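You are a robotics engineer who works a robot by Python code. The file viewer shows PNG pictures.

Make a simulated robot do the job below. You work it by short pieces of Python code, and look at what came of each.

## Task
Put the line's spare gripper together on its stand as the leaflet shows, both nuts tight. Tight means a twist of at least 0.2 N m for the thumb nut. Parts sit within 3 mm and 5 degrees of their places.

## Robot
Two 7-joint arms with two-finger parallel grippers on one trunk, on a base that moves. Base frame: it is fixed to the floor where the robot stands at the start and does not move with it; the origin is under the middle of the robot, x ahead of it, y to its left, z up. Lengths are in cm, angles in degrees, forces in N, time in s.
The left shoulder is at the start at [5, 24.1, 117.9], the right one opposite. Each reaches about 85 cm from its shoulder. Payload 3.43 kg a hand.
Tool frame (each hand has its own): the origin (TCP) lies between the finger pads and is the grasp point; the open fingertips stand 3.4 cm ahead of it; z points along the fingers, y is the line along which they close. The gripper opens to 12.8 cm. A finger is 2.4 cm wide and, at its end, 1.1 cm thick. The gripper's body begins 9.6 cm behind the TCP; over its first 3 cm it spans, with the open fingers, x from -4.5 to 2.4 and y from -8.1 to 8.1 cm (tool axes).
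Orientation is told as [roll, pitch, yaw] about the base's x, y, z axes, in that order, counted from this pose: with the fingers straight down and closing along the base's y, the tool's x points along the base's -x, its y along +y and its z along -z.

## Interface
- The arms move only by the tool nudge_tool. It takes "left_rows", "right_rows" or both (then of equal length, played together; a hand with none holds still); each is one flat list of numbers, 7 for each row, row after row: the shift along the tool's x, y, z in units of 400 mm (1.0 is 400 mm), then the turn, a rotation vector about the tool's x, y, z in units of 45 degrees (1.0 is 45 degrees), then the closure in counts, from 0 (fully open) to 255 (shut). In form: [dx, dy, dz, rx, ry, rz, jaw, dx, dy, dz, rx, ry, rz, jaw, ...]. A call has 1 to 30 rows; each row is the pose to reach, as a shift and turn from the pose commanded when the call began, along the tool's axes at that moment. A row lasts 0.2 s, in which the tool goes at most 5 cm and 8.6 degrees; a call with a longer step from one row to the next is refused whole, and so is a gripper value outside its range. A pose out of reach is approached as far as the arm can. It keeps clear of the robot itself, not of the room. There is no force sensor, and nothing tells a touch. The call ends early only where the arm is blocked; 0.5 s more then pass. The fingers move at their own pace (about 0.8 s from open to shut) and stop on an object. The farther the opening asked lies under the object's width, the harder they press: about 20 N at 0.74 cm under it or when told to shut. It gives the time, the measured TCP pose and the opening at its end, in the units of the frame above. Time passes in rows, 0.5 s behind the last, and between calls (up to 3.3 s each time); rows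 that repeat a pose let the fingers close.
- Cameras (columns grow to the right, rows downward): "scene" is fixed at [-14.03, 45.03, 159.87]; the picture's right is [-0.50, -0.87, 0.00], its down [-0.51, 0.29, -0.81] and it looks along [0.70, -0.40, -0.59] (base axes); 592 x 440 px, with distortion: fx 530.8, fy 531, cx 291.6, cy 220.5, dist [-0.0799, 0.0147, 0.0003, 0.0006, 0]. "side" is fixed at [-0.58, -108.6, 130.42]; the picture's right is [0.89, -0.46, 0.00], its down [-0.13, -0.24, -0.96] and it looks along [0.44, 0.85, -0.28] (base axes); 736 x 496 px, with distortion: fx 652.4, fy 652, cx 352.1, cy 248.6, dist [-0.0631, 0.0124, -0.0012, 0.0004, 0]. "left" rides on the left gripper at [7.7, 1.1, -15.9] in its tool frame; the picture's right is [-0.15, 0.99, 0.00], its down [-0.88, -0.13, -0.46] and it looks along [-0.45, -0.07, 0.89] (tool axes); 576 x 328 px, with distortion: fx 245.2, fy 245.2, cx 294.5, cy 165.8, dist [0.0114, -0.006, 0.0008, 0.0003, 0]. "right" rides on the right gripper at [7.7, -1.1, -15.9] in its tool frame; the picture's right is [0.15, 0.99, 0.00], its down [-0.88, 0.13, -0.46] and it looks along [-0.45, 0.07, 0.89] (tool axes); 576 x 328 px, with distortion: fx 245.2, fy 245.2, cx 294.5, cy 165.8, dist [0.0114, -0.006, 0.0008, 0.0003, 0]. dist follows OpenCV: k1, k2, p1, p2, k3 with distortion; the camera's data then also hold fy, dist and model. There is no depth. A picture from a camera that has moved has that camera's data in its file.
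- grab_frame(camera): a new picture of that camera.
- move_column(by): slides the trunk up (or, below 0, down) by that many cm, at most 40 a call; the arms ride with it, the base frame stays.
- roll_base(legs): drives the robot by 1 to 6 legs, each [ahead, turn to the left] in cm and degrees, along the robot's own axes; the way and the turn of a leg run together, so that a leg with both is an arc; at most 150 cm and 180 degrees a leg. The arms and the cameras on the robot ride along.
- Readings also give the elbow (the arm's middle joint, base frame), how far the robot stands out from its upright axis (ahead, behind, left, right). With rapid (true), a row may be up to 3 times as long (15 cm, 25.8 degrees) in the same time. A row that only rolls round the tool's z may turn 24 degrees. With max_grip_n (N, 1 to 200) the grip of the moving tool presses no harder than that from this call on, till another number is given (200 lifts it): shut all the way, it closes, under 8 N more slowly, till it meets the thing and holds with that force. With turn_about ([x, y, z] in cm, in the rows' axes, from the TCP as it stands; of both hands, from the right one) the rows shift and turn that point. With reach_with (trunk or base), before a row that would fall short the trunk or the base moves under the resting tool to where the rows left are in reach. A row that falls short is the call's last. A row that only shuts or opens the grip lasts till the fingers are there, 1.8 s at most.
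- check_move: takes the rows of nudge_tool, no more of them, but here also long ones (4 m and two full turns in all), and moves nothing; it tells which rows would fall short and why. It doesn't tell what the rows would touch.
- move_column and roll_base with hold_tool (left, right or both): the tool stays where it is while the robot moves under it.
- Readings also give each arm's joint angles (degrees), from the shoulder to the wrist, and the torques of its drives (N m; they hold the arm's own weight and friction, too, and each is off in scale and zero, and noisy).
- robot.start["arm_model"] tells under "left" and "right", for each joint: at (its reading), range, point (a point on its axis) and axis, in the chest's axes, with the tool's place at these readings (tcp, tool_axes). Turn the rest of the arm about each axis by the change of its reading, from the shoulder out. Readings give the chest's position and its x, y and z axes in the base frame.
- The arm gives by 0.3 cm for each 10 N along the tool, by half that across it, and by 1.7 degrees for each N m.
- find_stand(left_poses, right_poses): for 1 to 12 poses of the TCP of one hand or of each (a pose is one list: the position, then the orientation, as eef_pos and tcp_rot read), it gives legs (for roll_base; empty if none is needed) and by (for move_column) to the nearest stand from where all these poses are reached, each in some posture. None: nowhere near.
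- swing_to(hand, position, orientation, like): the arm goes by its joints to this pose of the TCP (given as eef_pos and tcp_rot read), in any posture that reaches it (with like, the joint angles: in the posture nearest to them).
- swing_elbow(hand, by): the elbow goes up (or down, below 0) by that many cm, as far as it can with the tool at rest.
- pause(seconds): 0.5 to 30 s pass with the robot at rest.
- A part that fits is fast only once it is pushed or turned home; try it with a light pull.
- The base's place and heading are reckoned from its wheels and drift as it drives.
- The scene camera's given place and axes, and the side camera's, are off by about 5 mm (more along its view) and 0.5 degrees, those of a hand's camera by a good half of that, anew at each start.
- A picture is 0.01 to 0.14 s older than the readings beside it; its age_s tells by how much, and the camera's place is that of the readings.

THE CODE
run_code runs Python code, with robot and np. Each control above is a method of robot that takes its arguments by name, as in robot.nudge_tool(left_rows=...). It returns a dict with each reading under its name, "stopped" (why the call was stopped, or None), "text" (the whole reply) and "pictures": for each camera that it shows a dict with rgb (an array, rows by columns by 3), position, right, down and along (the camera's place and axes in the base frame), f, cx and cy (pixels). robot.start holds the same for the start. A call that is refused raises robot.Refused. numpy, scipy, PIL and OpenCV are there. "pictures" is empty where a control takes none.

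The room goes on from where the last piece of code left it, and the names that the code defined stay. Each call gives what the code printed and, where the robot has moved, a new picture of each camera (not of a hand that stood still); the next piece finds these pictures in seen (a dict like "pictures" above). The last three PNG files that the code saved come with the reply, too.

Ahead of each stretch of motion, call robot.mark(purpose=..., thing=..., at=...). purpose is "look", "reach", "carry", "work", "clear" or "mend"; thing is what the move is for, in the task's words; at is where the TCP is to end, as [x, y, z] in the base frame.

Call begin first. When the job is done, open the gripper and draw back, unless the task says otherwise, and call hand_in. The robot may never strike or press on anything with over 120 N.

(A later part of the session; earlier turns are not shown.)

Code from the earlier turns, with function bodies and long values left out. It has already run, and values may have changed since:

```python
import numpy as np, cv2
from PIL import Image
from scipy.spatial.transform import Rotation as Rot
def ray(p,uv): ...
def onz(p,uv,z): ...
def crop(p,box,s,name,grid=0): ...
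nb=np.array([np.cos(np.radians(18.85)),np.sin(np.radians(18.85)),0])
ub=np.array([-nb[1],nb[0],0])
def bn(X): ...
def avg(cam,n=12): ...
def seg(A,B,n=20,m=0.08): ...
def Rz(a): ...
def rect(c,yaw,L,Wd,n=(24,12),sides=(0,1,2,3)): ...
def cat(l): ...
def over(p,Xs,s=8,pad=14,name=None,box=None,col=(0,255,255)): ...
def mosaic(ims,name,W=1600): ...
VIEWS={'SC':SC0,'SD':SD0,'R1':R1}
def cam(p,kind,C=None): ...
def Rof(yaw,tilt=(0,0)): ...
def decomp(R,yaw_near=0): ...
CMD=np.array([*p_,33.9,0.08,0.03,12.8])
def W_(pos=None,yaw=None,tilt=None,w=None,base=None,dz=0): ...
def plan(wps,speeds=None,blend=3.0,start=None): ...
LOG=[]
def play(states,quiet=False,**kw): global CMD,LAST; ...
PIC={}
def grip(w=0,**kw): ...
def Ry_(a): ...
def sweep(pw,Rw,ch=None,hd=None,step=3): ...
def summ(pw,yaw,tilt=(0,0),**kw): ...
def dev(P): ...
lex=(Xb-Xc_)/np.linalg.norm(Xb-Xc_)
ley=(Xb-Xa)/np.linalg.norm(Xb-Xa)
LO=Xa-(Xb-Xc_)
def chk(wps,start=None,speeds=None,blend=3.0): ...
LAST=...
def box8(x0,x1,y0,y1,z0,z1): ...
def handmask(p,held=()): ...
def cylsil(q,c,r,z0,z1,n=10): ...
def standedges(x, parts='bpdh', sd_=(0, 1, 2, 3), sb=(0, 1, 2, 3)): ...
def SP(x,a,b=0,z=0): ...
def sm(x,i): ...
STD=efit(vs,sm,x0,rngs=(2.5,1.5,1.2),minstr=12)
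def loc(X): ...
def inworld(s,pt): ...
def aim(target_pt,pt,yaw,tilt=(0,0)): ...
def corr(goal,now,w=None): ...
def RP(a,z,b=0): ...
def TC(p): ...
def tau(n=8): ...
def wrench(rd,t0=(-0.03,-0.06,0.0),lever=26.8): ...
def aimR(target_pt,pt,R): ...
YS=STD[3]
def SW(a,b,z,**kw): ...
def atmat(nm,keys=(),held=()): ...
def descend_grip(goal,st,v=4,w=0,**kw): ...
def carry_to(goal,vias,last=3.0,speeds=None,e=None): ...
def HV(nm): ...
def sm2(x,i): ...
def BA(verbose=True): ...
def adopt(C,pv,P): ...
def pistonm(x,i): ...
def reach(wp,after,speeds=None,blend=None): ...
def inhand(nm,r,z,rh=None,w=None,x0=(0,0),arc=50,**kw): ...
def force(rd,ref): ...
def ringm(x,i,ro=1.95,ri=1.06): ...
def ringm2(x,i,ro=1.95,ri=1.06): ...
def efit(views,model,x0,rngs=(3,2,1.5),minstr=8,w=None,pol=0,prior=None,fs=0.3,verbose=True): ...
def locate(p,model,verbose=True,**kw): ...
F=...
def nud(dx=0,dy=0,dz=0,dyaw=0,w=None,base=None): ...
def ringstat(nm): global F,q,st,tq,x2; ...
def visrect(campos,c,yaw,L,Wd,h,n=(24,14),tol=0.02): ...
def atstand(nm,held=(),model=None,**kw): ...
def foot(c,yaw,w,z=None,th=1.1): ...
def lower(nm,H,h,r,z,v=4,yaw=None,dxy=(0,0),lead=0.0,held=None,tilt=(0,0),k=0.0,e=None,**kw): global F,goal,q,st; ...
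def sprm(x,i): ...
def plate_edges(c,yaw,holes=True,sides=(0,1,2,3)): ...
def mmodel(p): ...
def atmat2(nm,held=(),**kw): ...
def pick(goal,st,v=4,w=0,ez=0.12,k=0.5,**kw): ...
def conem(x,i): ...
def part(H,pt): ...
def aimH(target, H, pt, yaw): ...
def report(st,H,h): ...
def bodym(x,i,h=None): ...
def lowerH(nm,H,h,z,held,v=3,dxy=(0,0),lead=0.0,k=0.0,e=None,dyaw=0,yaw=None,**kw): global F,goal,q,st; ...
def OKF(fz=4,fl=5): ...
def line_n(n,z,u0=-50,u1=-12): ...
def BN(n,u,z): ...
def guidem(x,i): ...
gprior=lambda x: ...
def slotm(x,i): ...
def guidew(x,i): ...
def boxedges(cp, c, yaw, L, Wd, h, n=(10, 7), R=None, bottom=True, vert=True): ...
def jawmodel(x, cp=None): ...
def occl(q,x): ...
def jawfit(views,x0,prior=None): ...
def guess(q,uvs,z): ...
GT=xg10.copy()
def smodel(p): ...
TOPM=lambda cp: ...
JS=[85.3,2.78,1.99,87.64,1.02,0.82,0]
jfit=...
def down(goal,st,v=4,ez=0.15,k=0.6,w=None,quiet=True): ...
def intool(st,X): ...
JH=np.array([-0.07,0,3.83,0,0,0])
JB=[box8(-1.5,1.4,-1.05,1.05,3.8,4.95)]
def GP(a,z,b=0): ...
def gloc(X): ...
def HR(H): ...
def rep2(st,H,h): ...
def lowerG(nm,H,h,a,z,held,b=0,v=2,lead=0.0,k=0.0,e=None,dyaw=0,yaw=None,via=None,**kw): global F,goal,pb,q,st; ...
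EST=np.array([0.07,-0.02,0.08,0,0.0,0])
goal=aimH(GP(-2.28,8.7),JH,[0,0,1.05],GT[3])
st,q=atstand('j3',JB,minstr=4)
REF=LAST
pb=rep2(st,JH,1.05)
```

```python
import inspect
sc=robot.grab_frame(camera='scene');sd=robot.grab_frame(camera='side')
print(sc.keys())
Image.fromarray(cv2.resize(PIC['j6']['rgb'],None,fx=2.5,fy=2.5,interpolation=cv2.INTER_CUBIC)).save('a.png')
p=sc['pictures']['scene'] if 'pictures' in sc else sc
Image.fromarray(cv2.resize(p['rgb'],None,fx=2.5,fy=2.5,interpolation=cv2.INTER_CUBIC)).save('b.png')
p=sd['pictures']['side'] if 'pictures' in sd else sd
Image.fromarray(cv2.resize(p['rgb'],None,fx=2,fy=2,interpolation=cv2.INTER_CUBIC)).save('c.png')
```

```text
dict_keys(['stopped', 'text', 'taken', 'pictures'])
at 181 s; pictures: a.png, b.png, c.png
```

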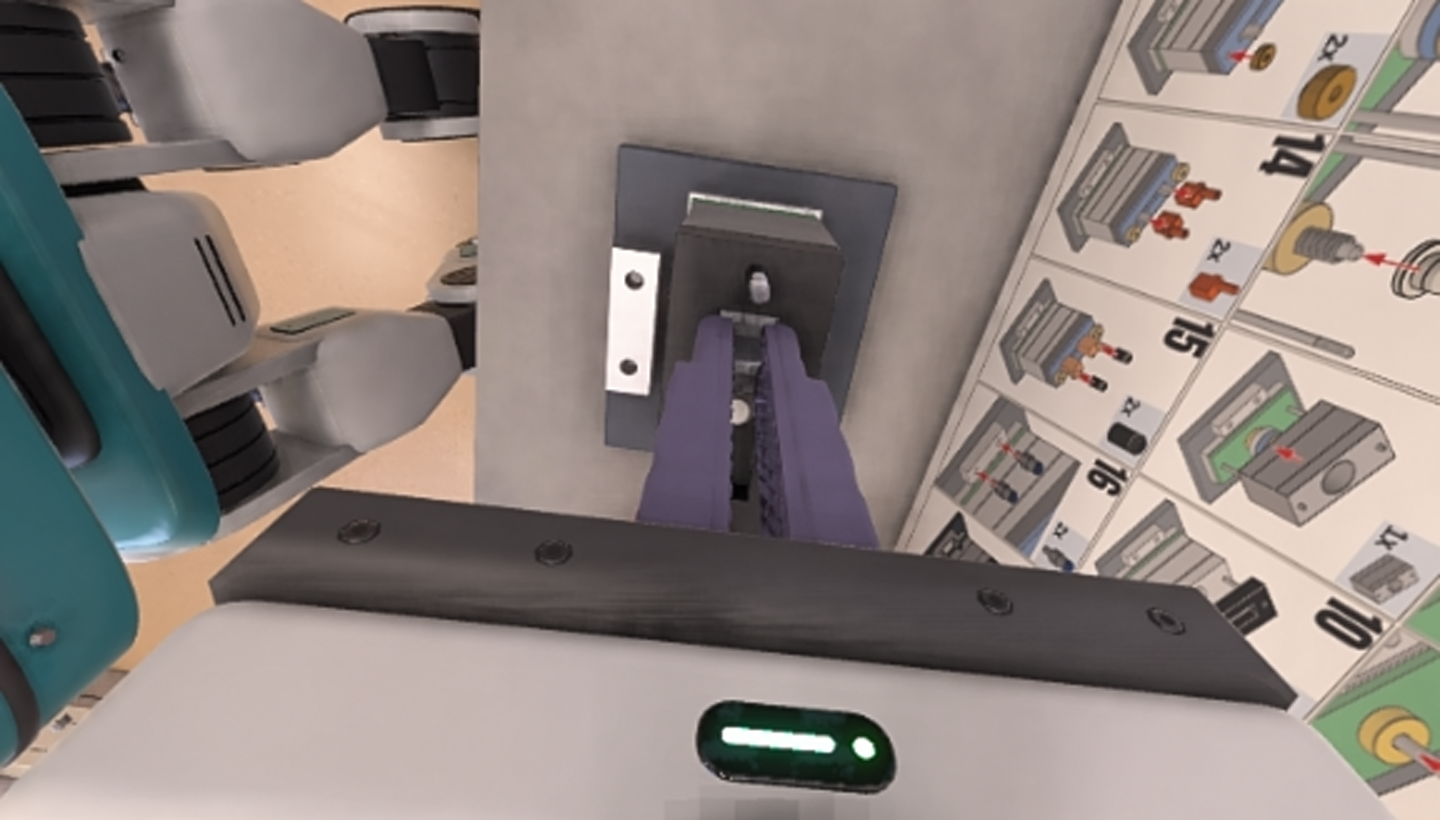

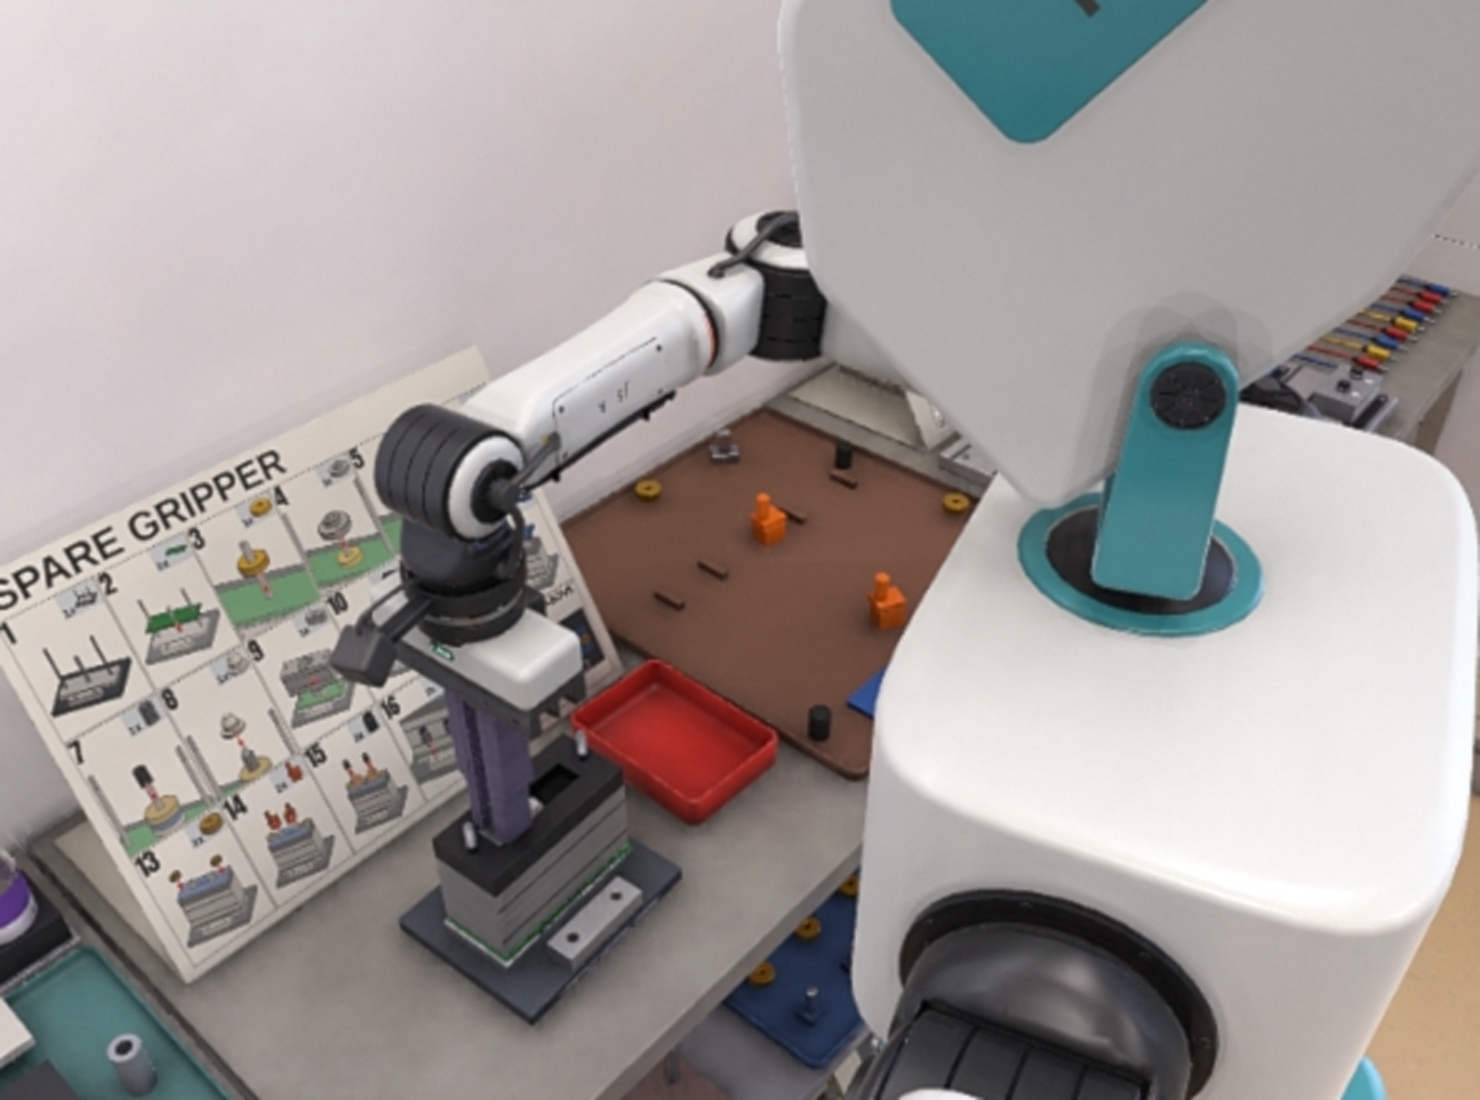

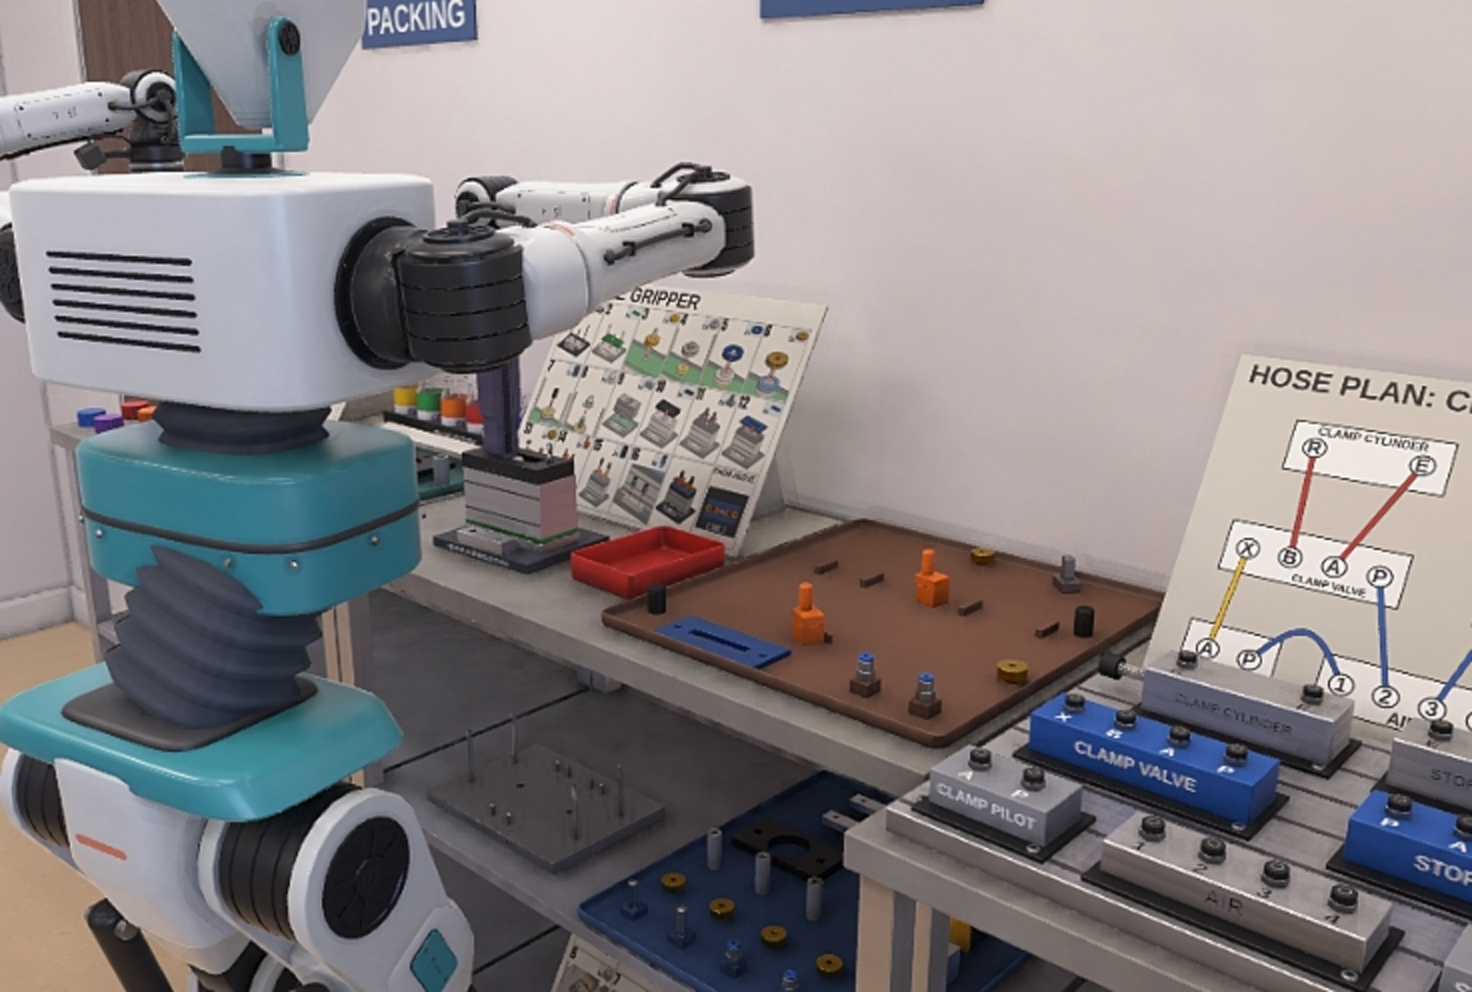

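```python
for c,m,r in LOG[-22:]: print(r['time'],c,r['right_joint angles'])
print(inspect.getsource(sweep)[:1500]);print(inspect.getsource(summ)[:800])
print('LO',LO,lex,ley, 'bn',bn(LO))
JL=22
def jawgrip(c,yaw,ztip=JS[0]+0.8,lean=JL):
    R=Rof(yaw)@Ry_(lean);return aimR([c[0],c[1],ztip],[0,0,3.4],R)
g=jawgrip([89.25,-14.9],-112);print(g)
def wallgap(s,w=3):
    P=np.vstack([box8(-4.5,2.4,-8.1,8.1,-16,-9.6),box8(5,10.2,-4,2,-18.5,-14),box8(-1.2,1.2,-w/2-1.7,w/2+1.7,-9.6,3.4)])
    X=np.array([inworld(s,p) for p in P]);return (84.9-X@nb).reshape(3,8).min(1)
print(wallgap(g))
```

```text
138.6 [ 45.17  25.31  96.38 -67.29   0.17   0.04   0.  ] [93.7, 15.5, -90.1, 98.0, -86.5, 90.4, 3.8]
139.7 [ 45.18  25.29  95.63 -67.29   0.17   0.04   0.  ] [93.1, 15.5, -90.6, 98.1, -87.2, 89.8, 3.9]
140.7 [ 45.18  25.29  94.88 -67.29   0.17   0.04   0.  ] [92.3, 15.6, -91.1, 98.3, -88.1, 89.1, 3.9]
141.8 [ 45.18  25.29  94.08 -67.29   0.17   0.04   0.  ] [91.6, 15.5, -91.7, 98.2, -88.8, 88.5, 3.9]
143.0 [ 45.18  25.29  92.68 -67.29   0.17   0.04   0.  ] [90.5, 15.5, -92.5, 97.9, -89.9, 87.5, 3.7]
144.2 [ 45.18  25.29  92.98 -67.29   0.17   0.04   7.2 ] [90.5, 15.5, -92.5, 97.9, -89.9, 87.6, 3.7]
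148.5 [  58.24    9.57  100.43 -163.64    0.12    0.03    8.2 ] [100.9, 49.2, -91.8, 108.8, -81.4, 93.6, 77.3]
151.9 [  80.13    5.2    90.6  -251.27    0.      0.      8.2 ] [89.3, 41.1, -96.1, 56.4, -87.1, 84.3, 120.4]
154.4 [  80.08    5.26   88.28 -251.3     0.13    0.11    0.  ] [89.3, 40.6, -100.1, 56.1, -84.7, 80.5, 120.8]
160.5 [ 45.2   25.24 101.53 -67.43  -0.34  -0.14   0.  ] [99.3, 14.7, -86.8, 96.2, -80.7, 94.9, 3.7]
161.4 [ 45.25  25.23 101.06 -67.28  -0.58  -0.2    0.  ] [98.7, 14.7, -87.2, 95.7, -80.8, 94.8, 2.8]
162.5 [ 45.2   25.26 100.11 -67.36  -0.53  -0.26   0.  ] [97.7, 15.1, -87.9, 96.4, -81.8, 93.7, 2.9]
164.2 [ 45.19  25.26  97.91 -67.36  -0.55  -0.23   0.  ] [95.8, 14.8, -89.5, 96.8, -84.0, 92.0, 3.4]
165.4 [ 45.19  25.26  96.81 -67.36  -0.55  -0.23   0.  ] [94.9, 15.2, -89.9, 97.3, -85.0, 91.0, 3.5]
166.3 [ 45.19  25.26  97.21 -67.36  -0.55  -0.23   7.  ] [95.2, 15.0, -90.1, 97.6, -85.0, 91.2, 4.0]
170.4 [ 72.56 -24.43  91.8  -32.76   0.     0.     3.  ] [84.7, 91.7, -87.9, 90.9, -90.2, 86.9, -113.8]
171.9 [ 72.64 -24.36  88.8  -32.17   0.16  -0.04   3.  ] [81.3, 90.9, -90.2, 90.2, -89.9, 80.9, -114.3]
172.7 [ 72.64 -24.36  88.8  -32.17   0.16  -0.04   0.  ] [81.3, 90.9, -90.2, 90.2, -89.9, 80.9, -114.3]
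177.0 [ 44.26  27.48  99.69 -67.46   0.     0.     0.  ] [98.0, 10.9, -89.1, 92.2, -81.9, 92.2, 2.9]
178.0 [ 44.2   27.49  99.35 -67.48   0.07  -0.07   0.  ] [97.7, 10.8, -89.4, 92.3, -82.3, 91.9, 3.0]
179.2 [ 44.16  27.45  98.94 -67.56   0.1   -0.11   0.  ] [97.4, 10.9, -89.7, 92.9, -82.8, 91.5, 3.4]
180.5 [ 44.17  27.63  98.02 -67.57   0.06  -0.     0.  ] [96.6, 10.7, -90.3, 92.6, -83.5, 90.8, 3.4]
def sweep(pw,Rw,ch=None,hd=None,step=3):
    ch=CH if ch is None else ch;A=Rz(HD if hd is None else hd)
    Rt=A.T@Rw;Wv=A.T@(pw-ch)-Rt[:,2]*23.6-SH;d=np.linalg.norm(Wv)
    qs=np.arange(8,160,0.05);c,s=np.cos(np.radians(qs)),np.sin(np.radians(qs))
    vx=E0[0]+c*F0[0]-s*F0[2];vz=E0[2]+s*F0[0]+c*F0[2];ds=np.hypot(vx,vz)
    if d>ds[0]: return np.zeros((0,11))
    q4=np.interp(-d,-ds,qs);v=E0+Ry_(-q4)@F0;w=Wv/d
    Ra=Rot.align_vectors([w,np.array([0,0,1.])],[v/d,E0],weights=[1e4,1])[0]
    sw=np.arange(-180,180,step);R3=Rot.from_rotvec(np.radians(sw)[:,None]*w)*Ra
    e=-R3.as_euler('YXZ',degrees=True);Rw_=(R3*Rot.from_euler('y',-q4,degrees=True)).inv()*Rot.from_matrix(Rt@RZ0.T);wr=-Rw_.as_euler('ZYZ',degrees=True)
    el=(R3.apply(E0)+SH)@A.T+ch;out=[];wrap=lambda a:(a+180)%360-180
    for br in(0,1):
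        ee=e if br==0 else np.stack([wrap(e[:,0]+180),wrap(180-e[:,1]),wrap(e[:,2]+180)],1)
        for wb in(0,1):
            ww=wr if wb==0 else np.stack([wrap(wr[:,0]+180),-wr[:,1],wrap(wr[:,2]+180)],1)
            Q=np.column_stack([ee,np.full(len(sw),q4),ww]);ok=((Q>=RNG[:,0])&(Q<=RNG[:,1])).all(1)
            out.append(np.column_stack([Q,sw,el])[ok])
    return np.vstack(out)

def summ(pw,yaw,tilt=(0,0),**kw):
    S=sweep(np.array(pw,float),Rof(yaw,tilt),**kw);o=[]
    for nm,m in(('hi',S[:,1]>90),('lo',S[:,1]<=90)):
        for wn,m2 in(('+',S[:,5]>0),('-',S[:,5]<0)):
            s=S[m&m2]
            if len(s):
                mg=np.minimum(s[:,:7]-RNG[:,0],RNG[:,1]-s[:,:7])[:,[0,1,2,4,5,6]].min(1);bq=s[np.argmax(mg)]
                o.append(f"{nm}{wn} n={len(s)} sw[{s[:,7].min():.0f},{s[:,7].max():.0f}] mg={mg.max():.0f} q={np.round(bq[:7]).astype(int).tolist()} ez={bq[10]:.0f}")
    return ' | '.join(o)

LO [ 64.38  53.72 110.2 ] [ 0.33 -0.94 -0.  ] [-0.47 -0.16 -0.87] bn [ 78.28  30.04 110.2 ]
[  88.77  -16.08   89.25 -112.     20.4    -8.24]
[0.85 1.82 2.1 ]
at 181 s; pictures: none, as the robot has not moved
```

```python
print(list(VIEWS.keys()))
ims=[cv2.resize(x,None,fx=1.5,fy=1.5,interpolation=cv2.INTER_CUBIC) for x in [VIEWS['R1']['rgb'],VIEWS['R2']['rgb'],PIC['j0']['rgb'],PIC['o0']['rgb']]]
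mosaic(ims,'a.png',1800)
SD=cam(avg('side',4),'SD');SC=cam(avg('scene',4),'SC')
crop(SD,(500,150,736,400),5,'b.png',grid=20)
crop(SC,(280,110,420,220),8,'c.png',grid=20);
```

```text
['SC', 'SD', 'R1', 'R2', 'R3', 'R4', 'R5', 'R6', 'R7', 'SC1', 'SD1', 'Rp0']
at 181 s; pictures: a.png, b.png, c.png
```

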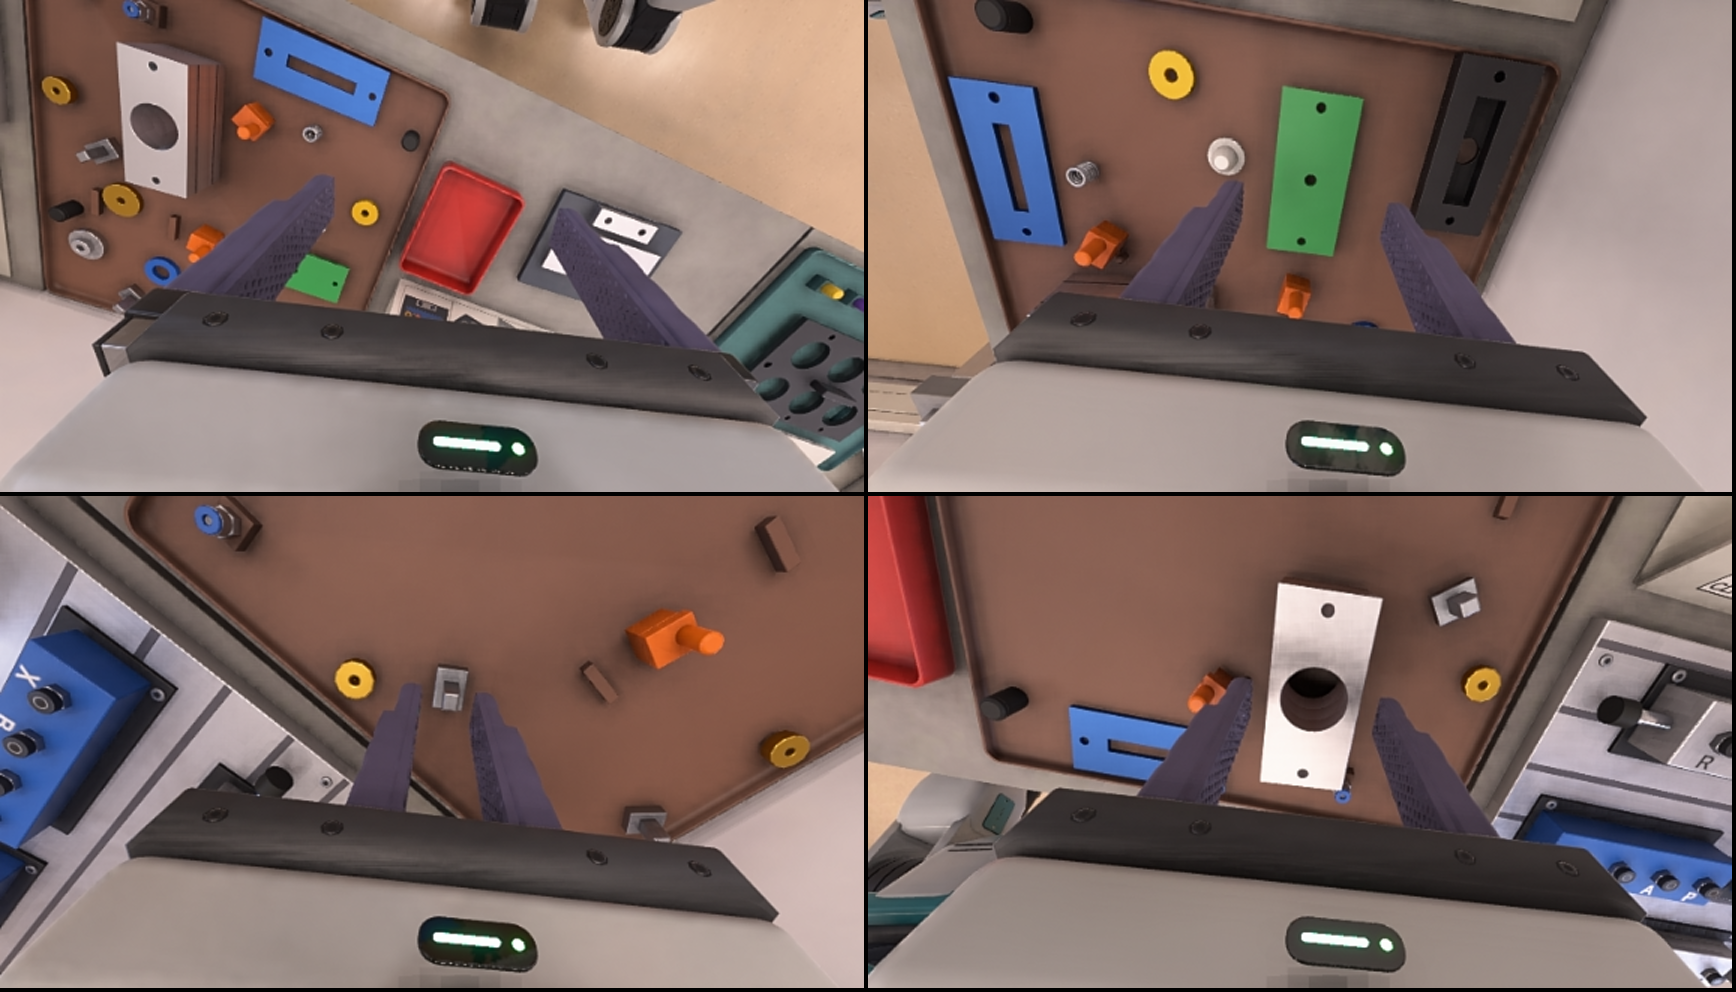

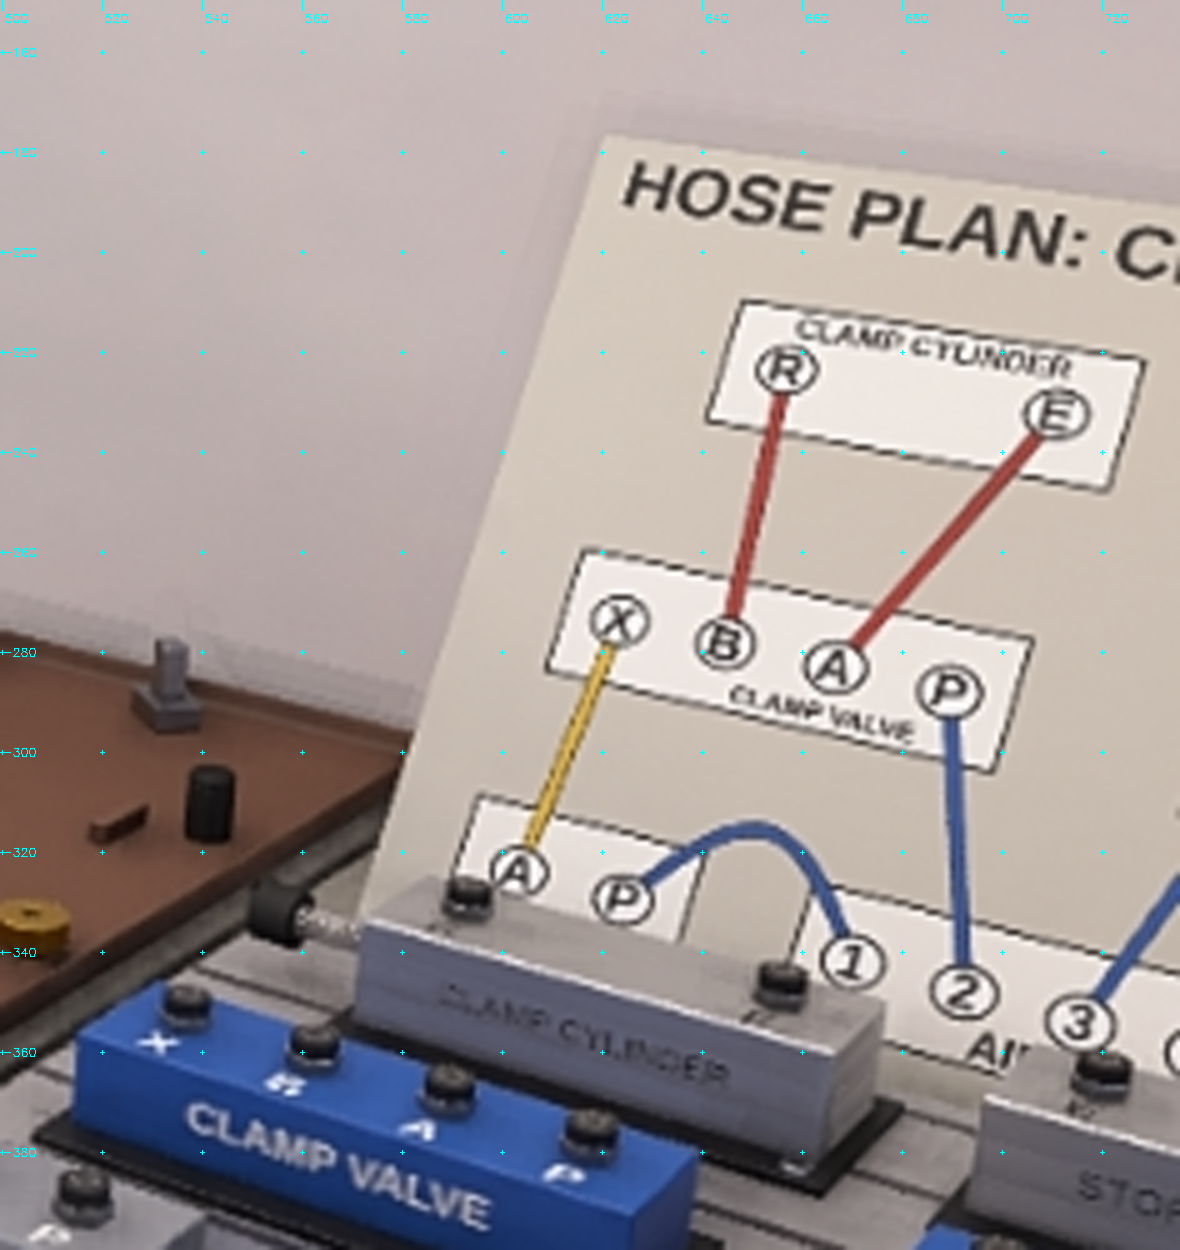

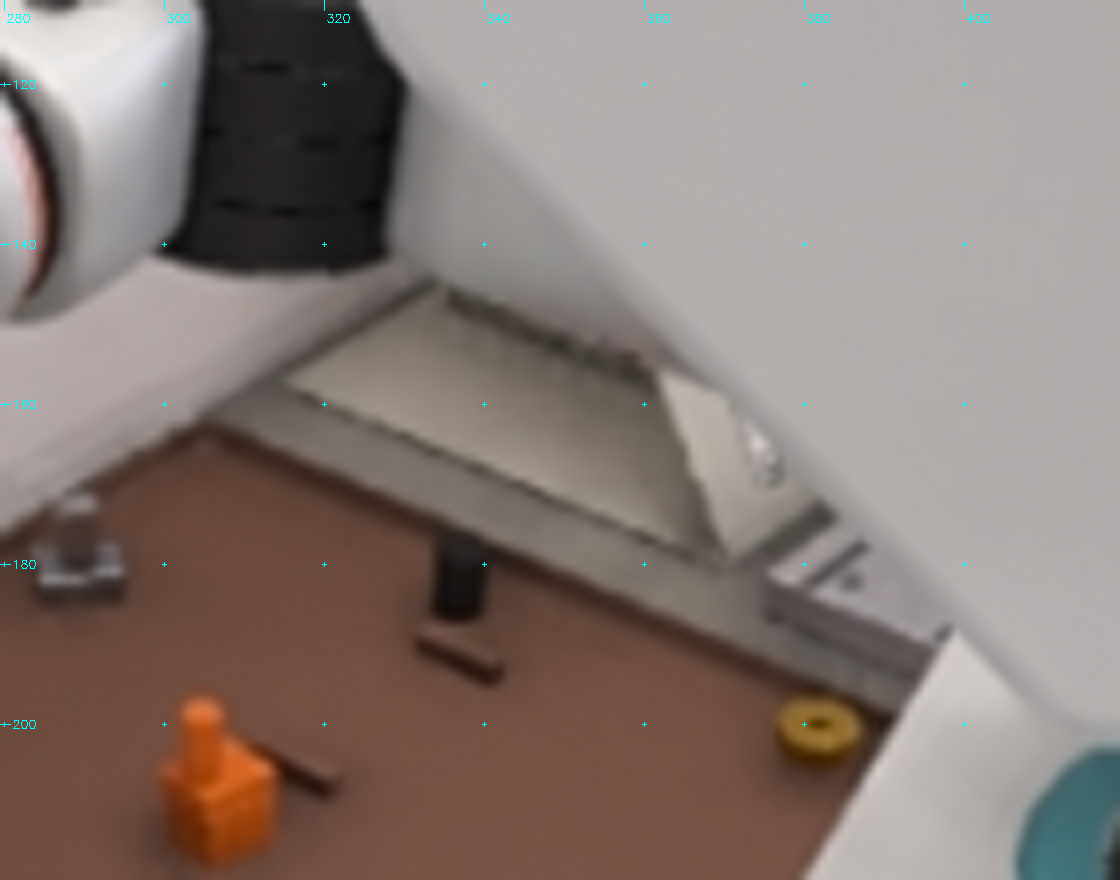

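```python
for z in(83.2,84.0): print('board foot',bn(onz(SC,(370,179.5),z)),bn(onz(SC,(315,157),z)))
print('mat corner',bn(onz(SC,(305,163),85)))
d=ray(SD,(620,176.5));o=SD['position']
for u in(-58,-60,-62): X=o+d*(u-o@ub)/(d@ub);print('top corner',bn(X))
def hull(s,w=3):
    P=np.vstack([box8(-4.5,2.4,-8.1,8.1,-16,-9.6),box8(5,10.2,-4,2,-18.5,-14),box8(-5,5,-5,5,-30,-16)])
    return np.array([bn(inworld(s,p)) for p in P])
hh=hull(g);print('min u',hh[:,1].reshape(3,8).min(1),'max n',hh[:,0].reshape(3,8).max(1))
pre=W_(g[:3],g[3],g[4:6],w=3,dz=3)
wp=[W_(w=3),W_(w=3,dz=4.5),W_([53,13,102.5],-78,g[4:6]*0.25,w=3),W_([80,-13,99],-112,g[4:6],w=3),pre]
gj=jawgrip(GP(2.28,0),GT[3],ztip=STD[2]+7.14+1.05+0.8)
after=[W_(base=pre,dz=-3),W_(base=pre,dz=2),W_([80,-13,99],-112,g[4:6],w=3),W_([53,13,103],-72,gj[4:6],w=3),W_(gj[:3],gj[3],gj[4:6],dz=3),W_(gj[:3],gj[3],gj[4:6])]
print(gj);print(chk(wp));print(chk(wp+after))
S=plan(wp[1:]);print(len(S),np.array([wallgap(s) for s in S]).min(0))
print(summ(g[:3],g[3],g[4:6]));print(summ(gj[:3],gj[3],gj[4:6]))
```

```text
board foot [ 65.54 -59.88  83.2 ] [ 84.47 -59.68  83.2 ]
board foot [ 64.86 -58.76  84.  ] [ 83.59 -58.56  84.  ]
mat corner [ 82.48 -52.73  85.  ]
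top corner [ 79.88 -58.   110.16]
top corner [ 74.61 -60.   111.07]
top corner [ 69.34 -62.   111.98]
min u [-56.89 -46.94 -59.18] max n [84.05 83.08 81.71]
[ 46.6   22.    98.34 -67.46  20.32   8.43]
every row is in reach
every row is in reach
18 [0.85 1.82 2.1 ]
lo+ n=86 sw[-180,177] mg=46 q=[85, 63, -99, 39, -61, 69, -64] ez=116 | lo- n=97 sw[-180,177] mg=45 q=[83, 63, -94, 39, 116, -70, 117] ez=116
hi+ n=3 sw[63,69] mg=1 q=[-63, 146, 63, 116, -72, 50, -6] ez=129 | lo+ n=37 sw[33,141] mg=50 q=[99, 39, -96, 116, -83, 65, -2] ez=122 | lo- n=11 sw[33,141] mg=11 q=[133, 24, -136, 116, 129, -34, 161] ez=137
at 181 s; pictures: scene, side
```

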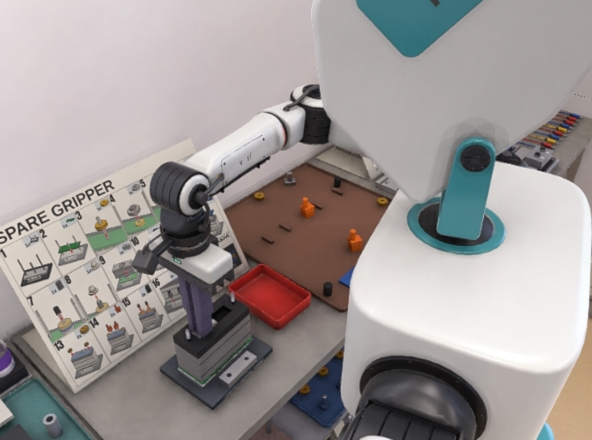

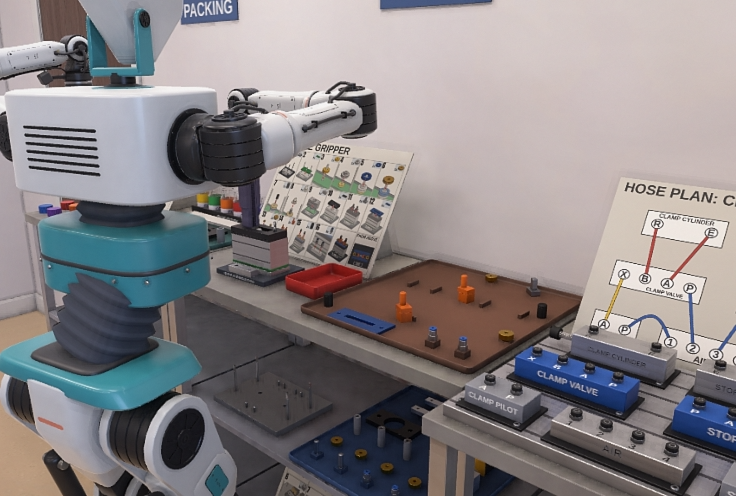

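```python
robot.mark(purpose='clear',thing='first jaw',at=[float(v) for v in CMD[:3]+[0,0,0.1]])
play([W_(w=3)],quiet=True);print(LAST['right_gripper_width'])
robot.mark(purpose='reach',thing='second jaw',at=[float(v) for v in g[:3]])
wp=[W_(w=3,dz=4.5),W_([53,13,102.5],-78,g[4:6]*0.25,w=3),W_([80,-13,99],-112,g[4:6],w=3),pre]
print(reach(wp,after))
st,q=atmat('j7');print(st-CMD[:6])
x,X=jfit(q,[89.25,-14.9,-112])
mosaic([over(q,X,s=9),cv2.resize(q['rgb'],None,fx=2,fy=2)],'a.png',1900)
```

```text
3.01
t=186.1 rows=22 cmd [  88.77  -16.08   92.25 -112.     20.4    -8.24    3.  ] err [ 0.04 -0.29  0.26  0.03 -0.08 -0.34] w 3.04 q [83.9, 64.7, -86.6, 42.3, -71.4, 74.7, -59.7] tau [16.9, 2.45, 3.74, 0.24, 0.21, -0.38, 0.08]
True
[ 0.04 -0.29  0.26  0.03 -0.08 -0.34]
  fit [89.375, -14.899, -111.423] n ['56/56'] med 0.11
at 186 s; pictures: scene, right, side, a.png
```

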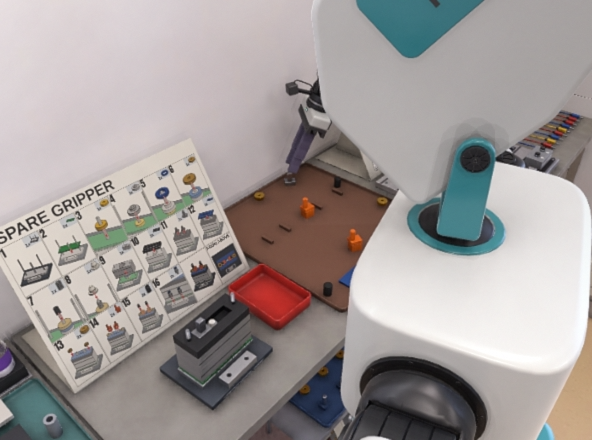

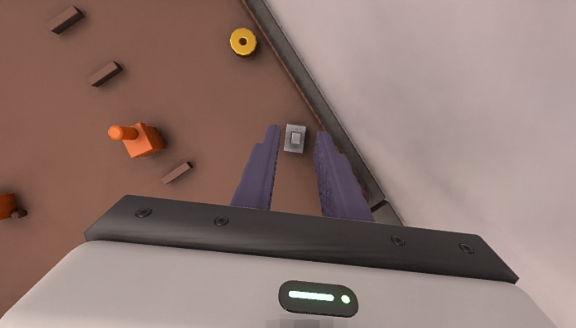

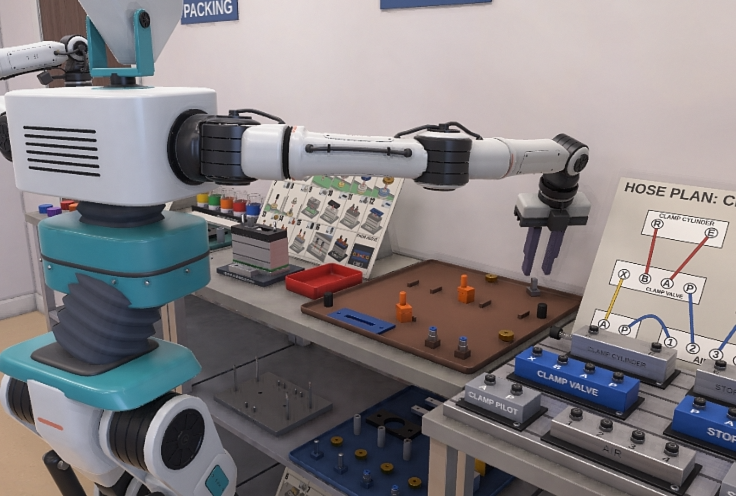

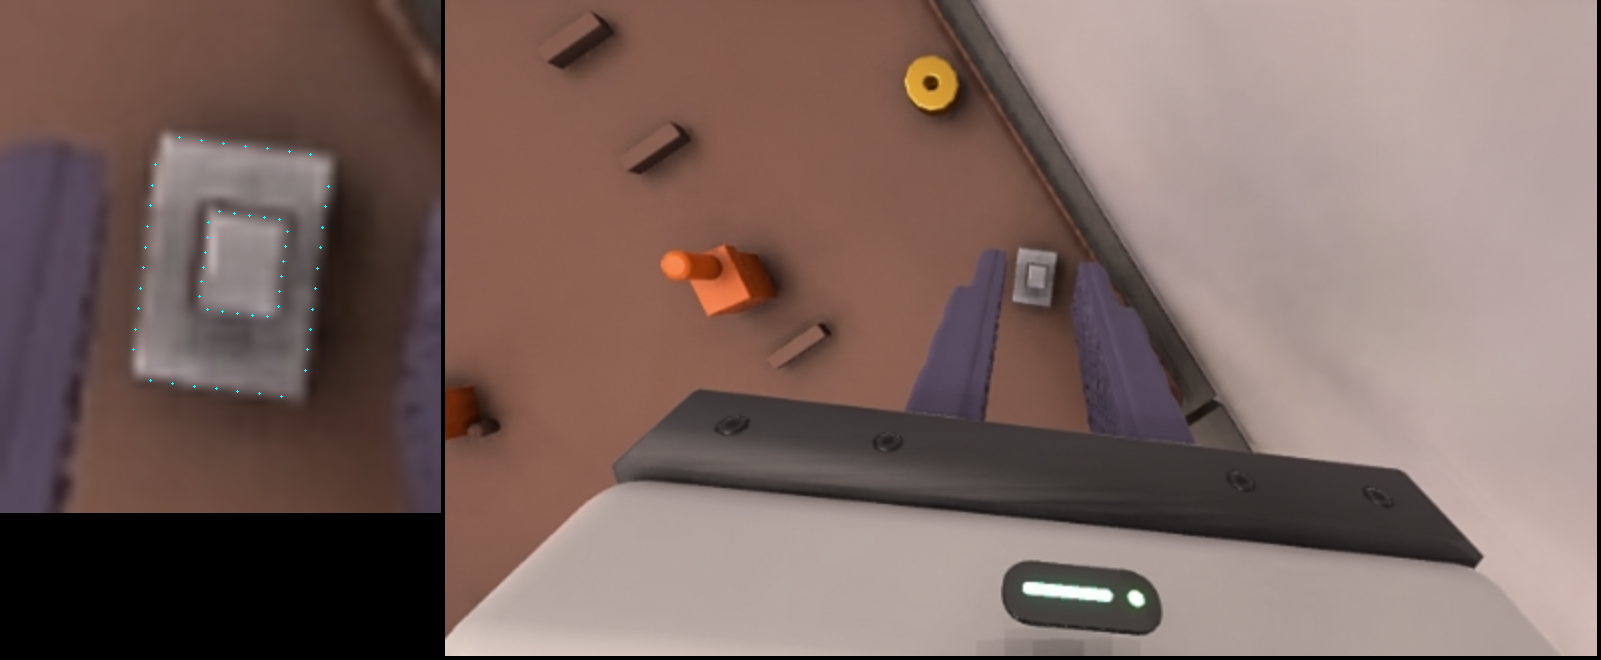

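```python
J1f=x.copy()
c=x[:2]+0.25*(Rz(x[2])@[-1,0,0])[:2]
g=jawgrip(c,x[2]);print(g,wallgap(g))
down(g,st,v=4,ez=0.15,k=0.7)
st,q=atmat('j8');print(st-CMD[:6],st-g)
x,X=jfit(q,J1f)
print('post in tool',intool(st,[x[0],x[1],JS[3]]),intool(st,[x[0],x[1],JS[0]]))
mosaic([over(q,X,s=9,pad=25)],'a.png',1900)
```

```text
[  89.    -15.85   89.25 -111.42   20.48   -8.04] [0.5  1.54 1.81]
[-0.09 -0.32  0.23 -0.15  0.04 -0.32] [-0.12 -0.12  0.08 -0.17  0.1  -0.08]
  fit [89.314, -14.969, -112.405] n ['56/56'] med 0.2
post in tool [0.37 0.04 1.97] [-0.51  0.04  4.14]
at 188 s; pictures: scene, right, side, a.png
```

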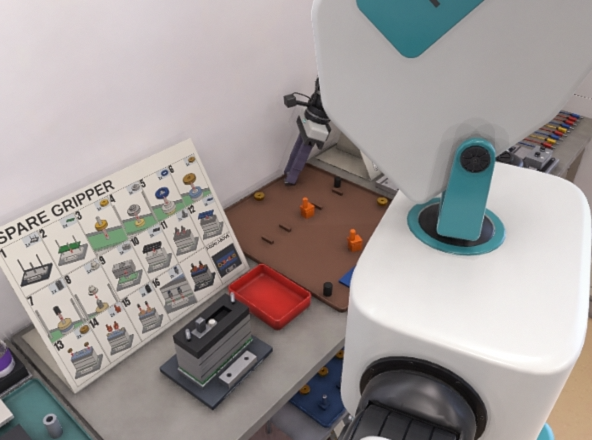

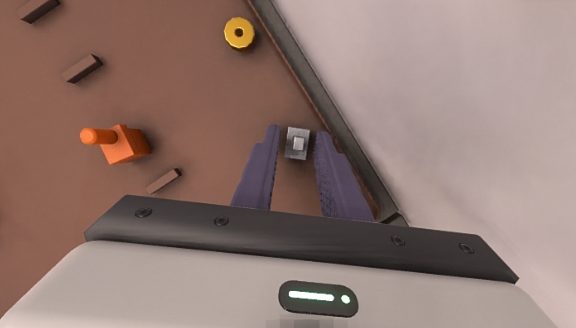

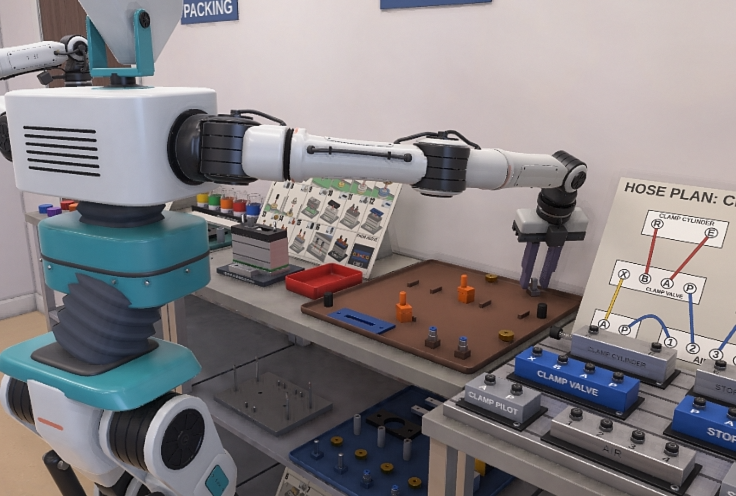

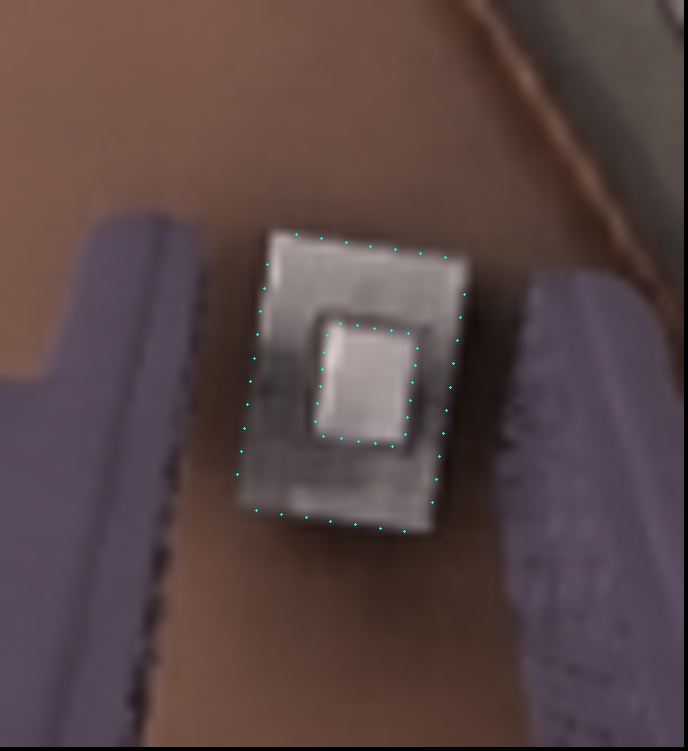

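```python
grip(0,quiet=True);print('w',LAST['right_gripper_width'])
st,q=atmat('j9');print(st-CMD[:6])
Rrel=Rof(st[3],st[4:6]).T@Rof(st[3]);e0=Rot.from_matrix(Rrel).as_euler('xyz',degrees=True);print(e0)
def jawH2(x,i):
    R=Rot.from_euler('xyz',x[3:6],degrees=True).as_matrix()
    X,Tn=cat([seg([1.39,-.4,0],[1.39,.4,0],8),seg([-1.39,-.3,0],[-1.39,.3,0],8),rect([0,0,-2.34],0,1.02,.82,(6,6),sides=(1,3))])
    return X@R.T+x[:3],Tn@R.T
tq=TC(PIC['j9']);H0=np.array([*intool(st,[x[0],x[1],JS[0]]),0,e0[1],0]);H0[1]=0
fx=efit([tq],lambda y,i:jawH2(np.array([y[0],0,H0[2]+(y[0]-H0[0])*np.tan(np.radians(22)),0,H0[4],0]),i),[H0[0]],rngs=(2,1.2),w=(1,1,1))
JH2=H0.copy();JH2[0]=fx[0];JH2[2]=H0[2]+(fx[0]-H0[0])*np.tan(np.radians(22));print(H0,JH2)
im0=over(tq,jawH2(JH2,0)[0],s=10,pad=22)
JB2=lambda H:[np.array([part(H,p) for p in box8(-1.39,1.39,-1,1,0,1.05)]),np.array([part(H,p) for p in box8(-.6,.6,-.5,.5,-2.34,0)])]
goal=aimH(GP(2.28,9.3),JH2,[0,0,1.05],GT[3]);print(goal)
robot.mark(purpose='carry',thing='second jaw',at=[float(v) for v in aimH(GP(2.44,7.14),JH2,[0,0,1.05],GT[3])[:3]])
ok=carry_to(goal,[W_(dz=4.5),W_([80,-13,100]),W_([53,13,104],-72,goal[4:6])],last=2.5)
REF=LAST
st,q=atstand('j10',JB2(JH2),minstr=4);print(st-CMD[:6]);rep2(st,JH2,1.05)
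tq=TC(PIC['j10'])
mosaic([im0,over(tq,jawH2(JH2,0)[0],s=10,pad=22),over(q,[rect(GT[:3],GT[3],7.7,2.11,(30,10))[0]],s=7,pad=20)],'a.png',1900)
```

```text
w 0.96
[-0.08 -0.33  0.22 -0.17  0.02 -0.33]
[ -0.02 -22.11   0.  ]
  fit [-0.51] n ['28/28'] med 0.2
[ -0.49   0.     4.14   0.   -22.11   0.  ] [ -0.51   0.     4.13   0.   -22.11   0.  ]
[ 46.52  22.18 100.56 -67.46  20.42   8.47]
t=192.8 rows=19 cmd [ 46.45  22.2  100.48 -67.46  20.42   8.47   0.  ] err [-0.25 -0.01  0.1  -0.03  0.05 -0.06] w 0.96 q [96.2, 37.9, -88.0, 115.7, -82.9, 71.1, -0.4] tau [18.61, 0.33, 5.34, -0.4, -0.05, -0.63, 0.08]
  locate d [ 0.02  0.01  0.02 -0.15 -0.09  0.02] n 189
[-0.2  -0.04  0.12 -0.   -0.11 -0.13]
   part bottom [ 2.21 -0.26  9.34] yaw -0.02 lean [-0.15 -0.08]
at 193 s; pictures: scene, right, side, a.png
```

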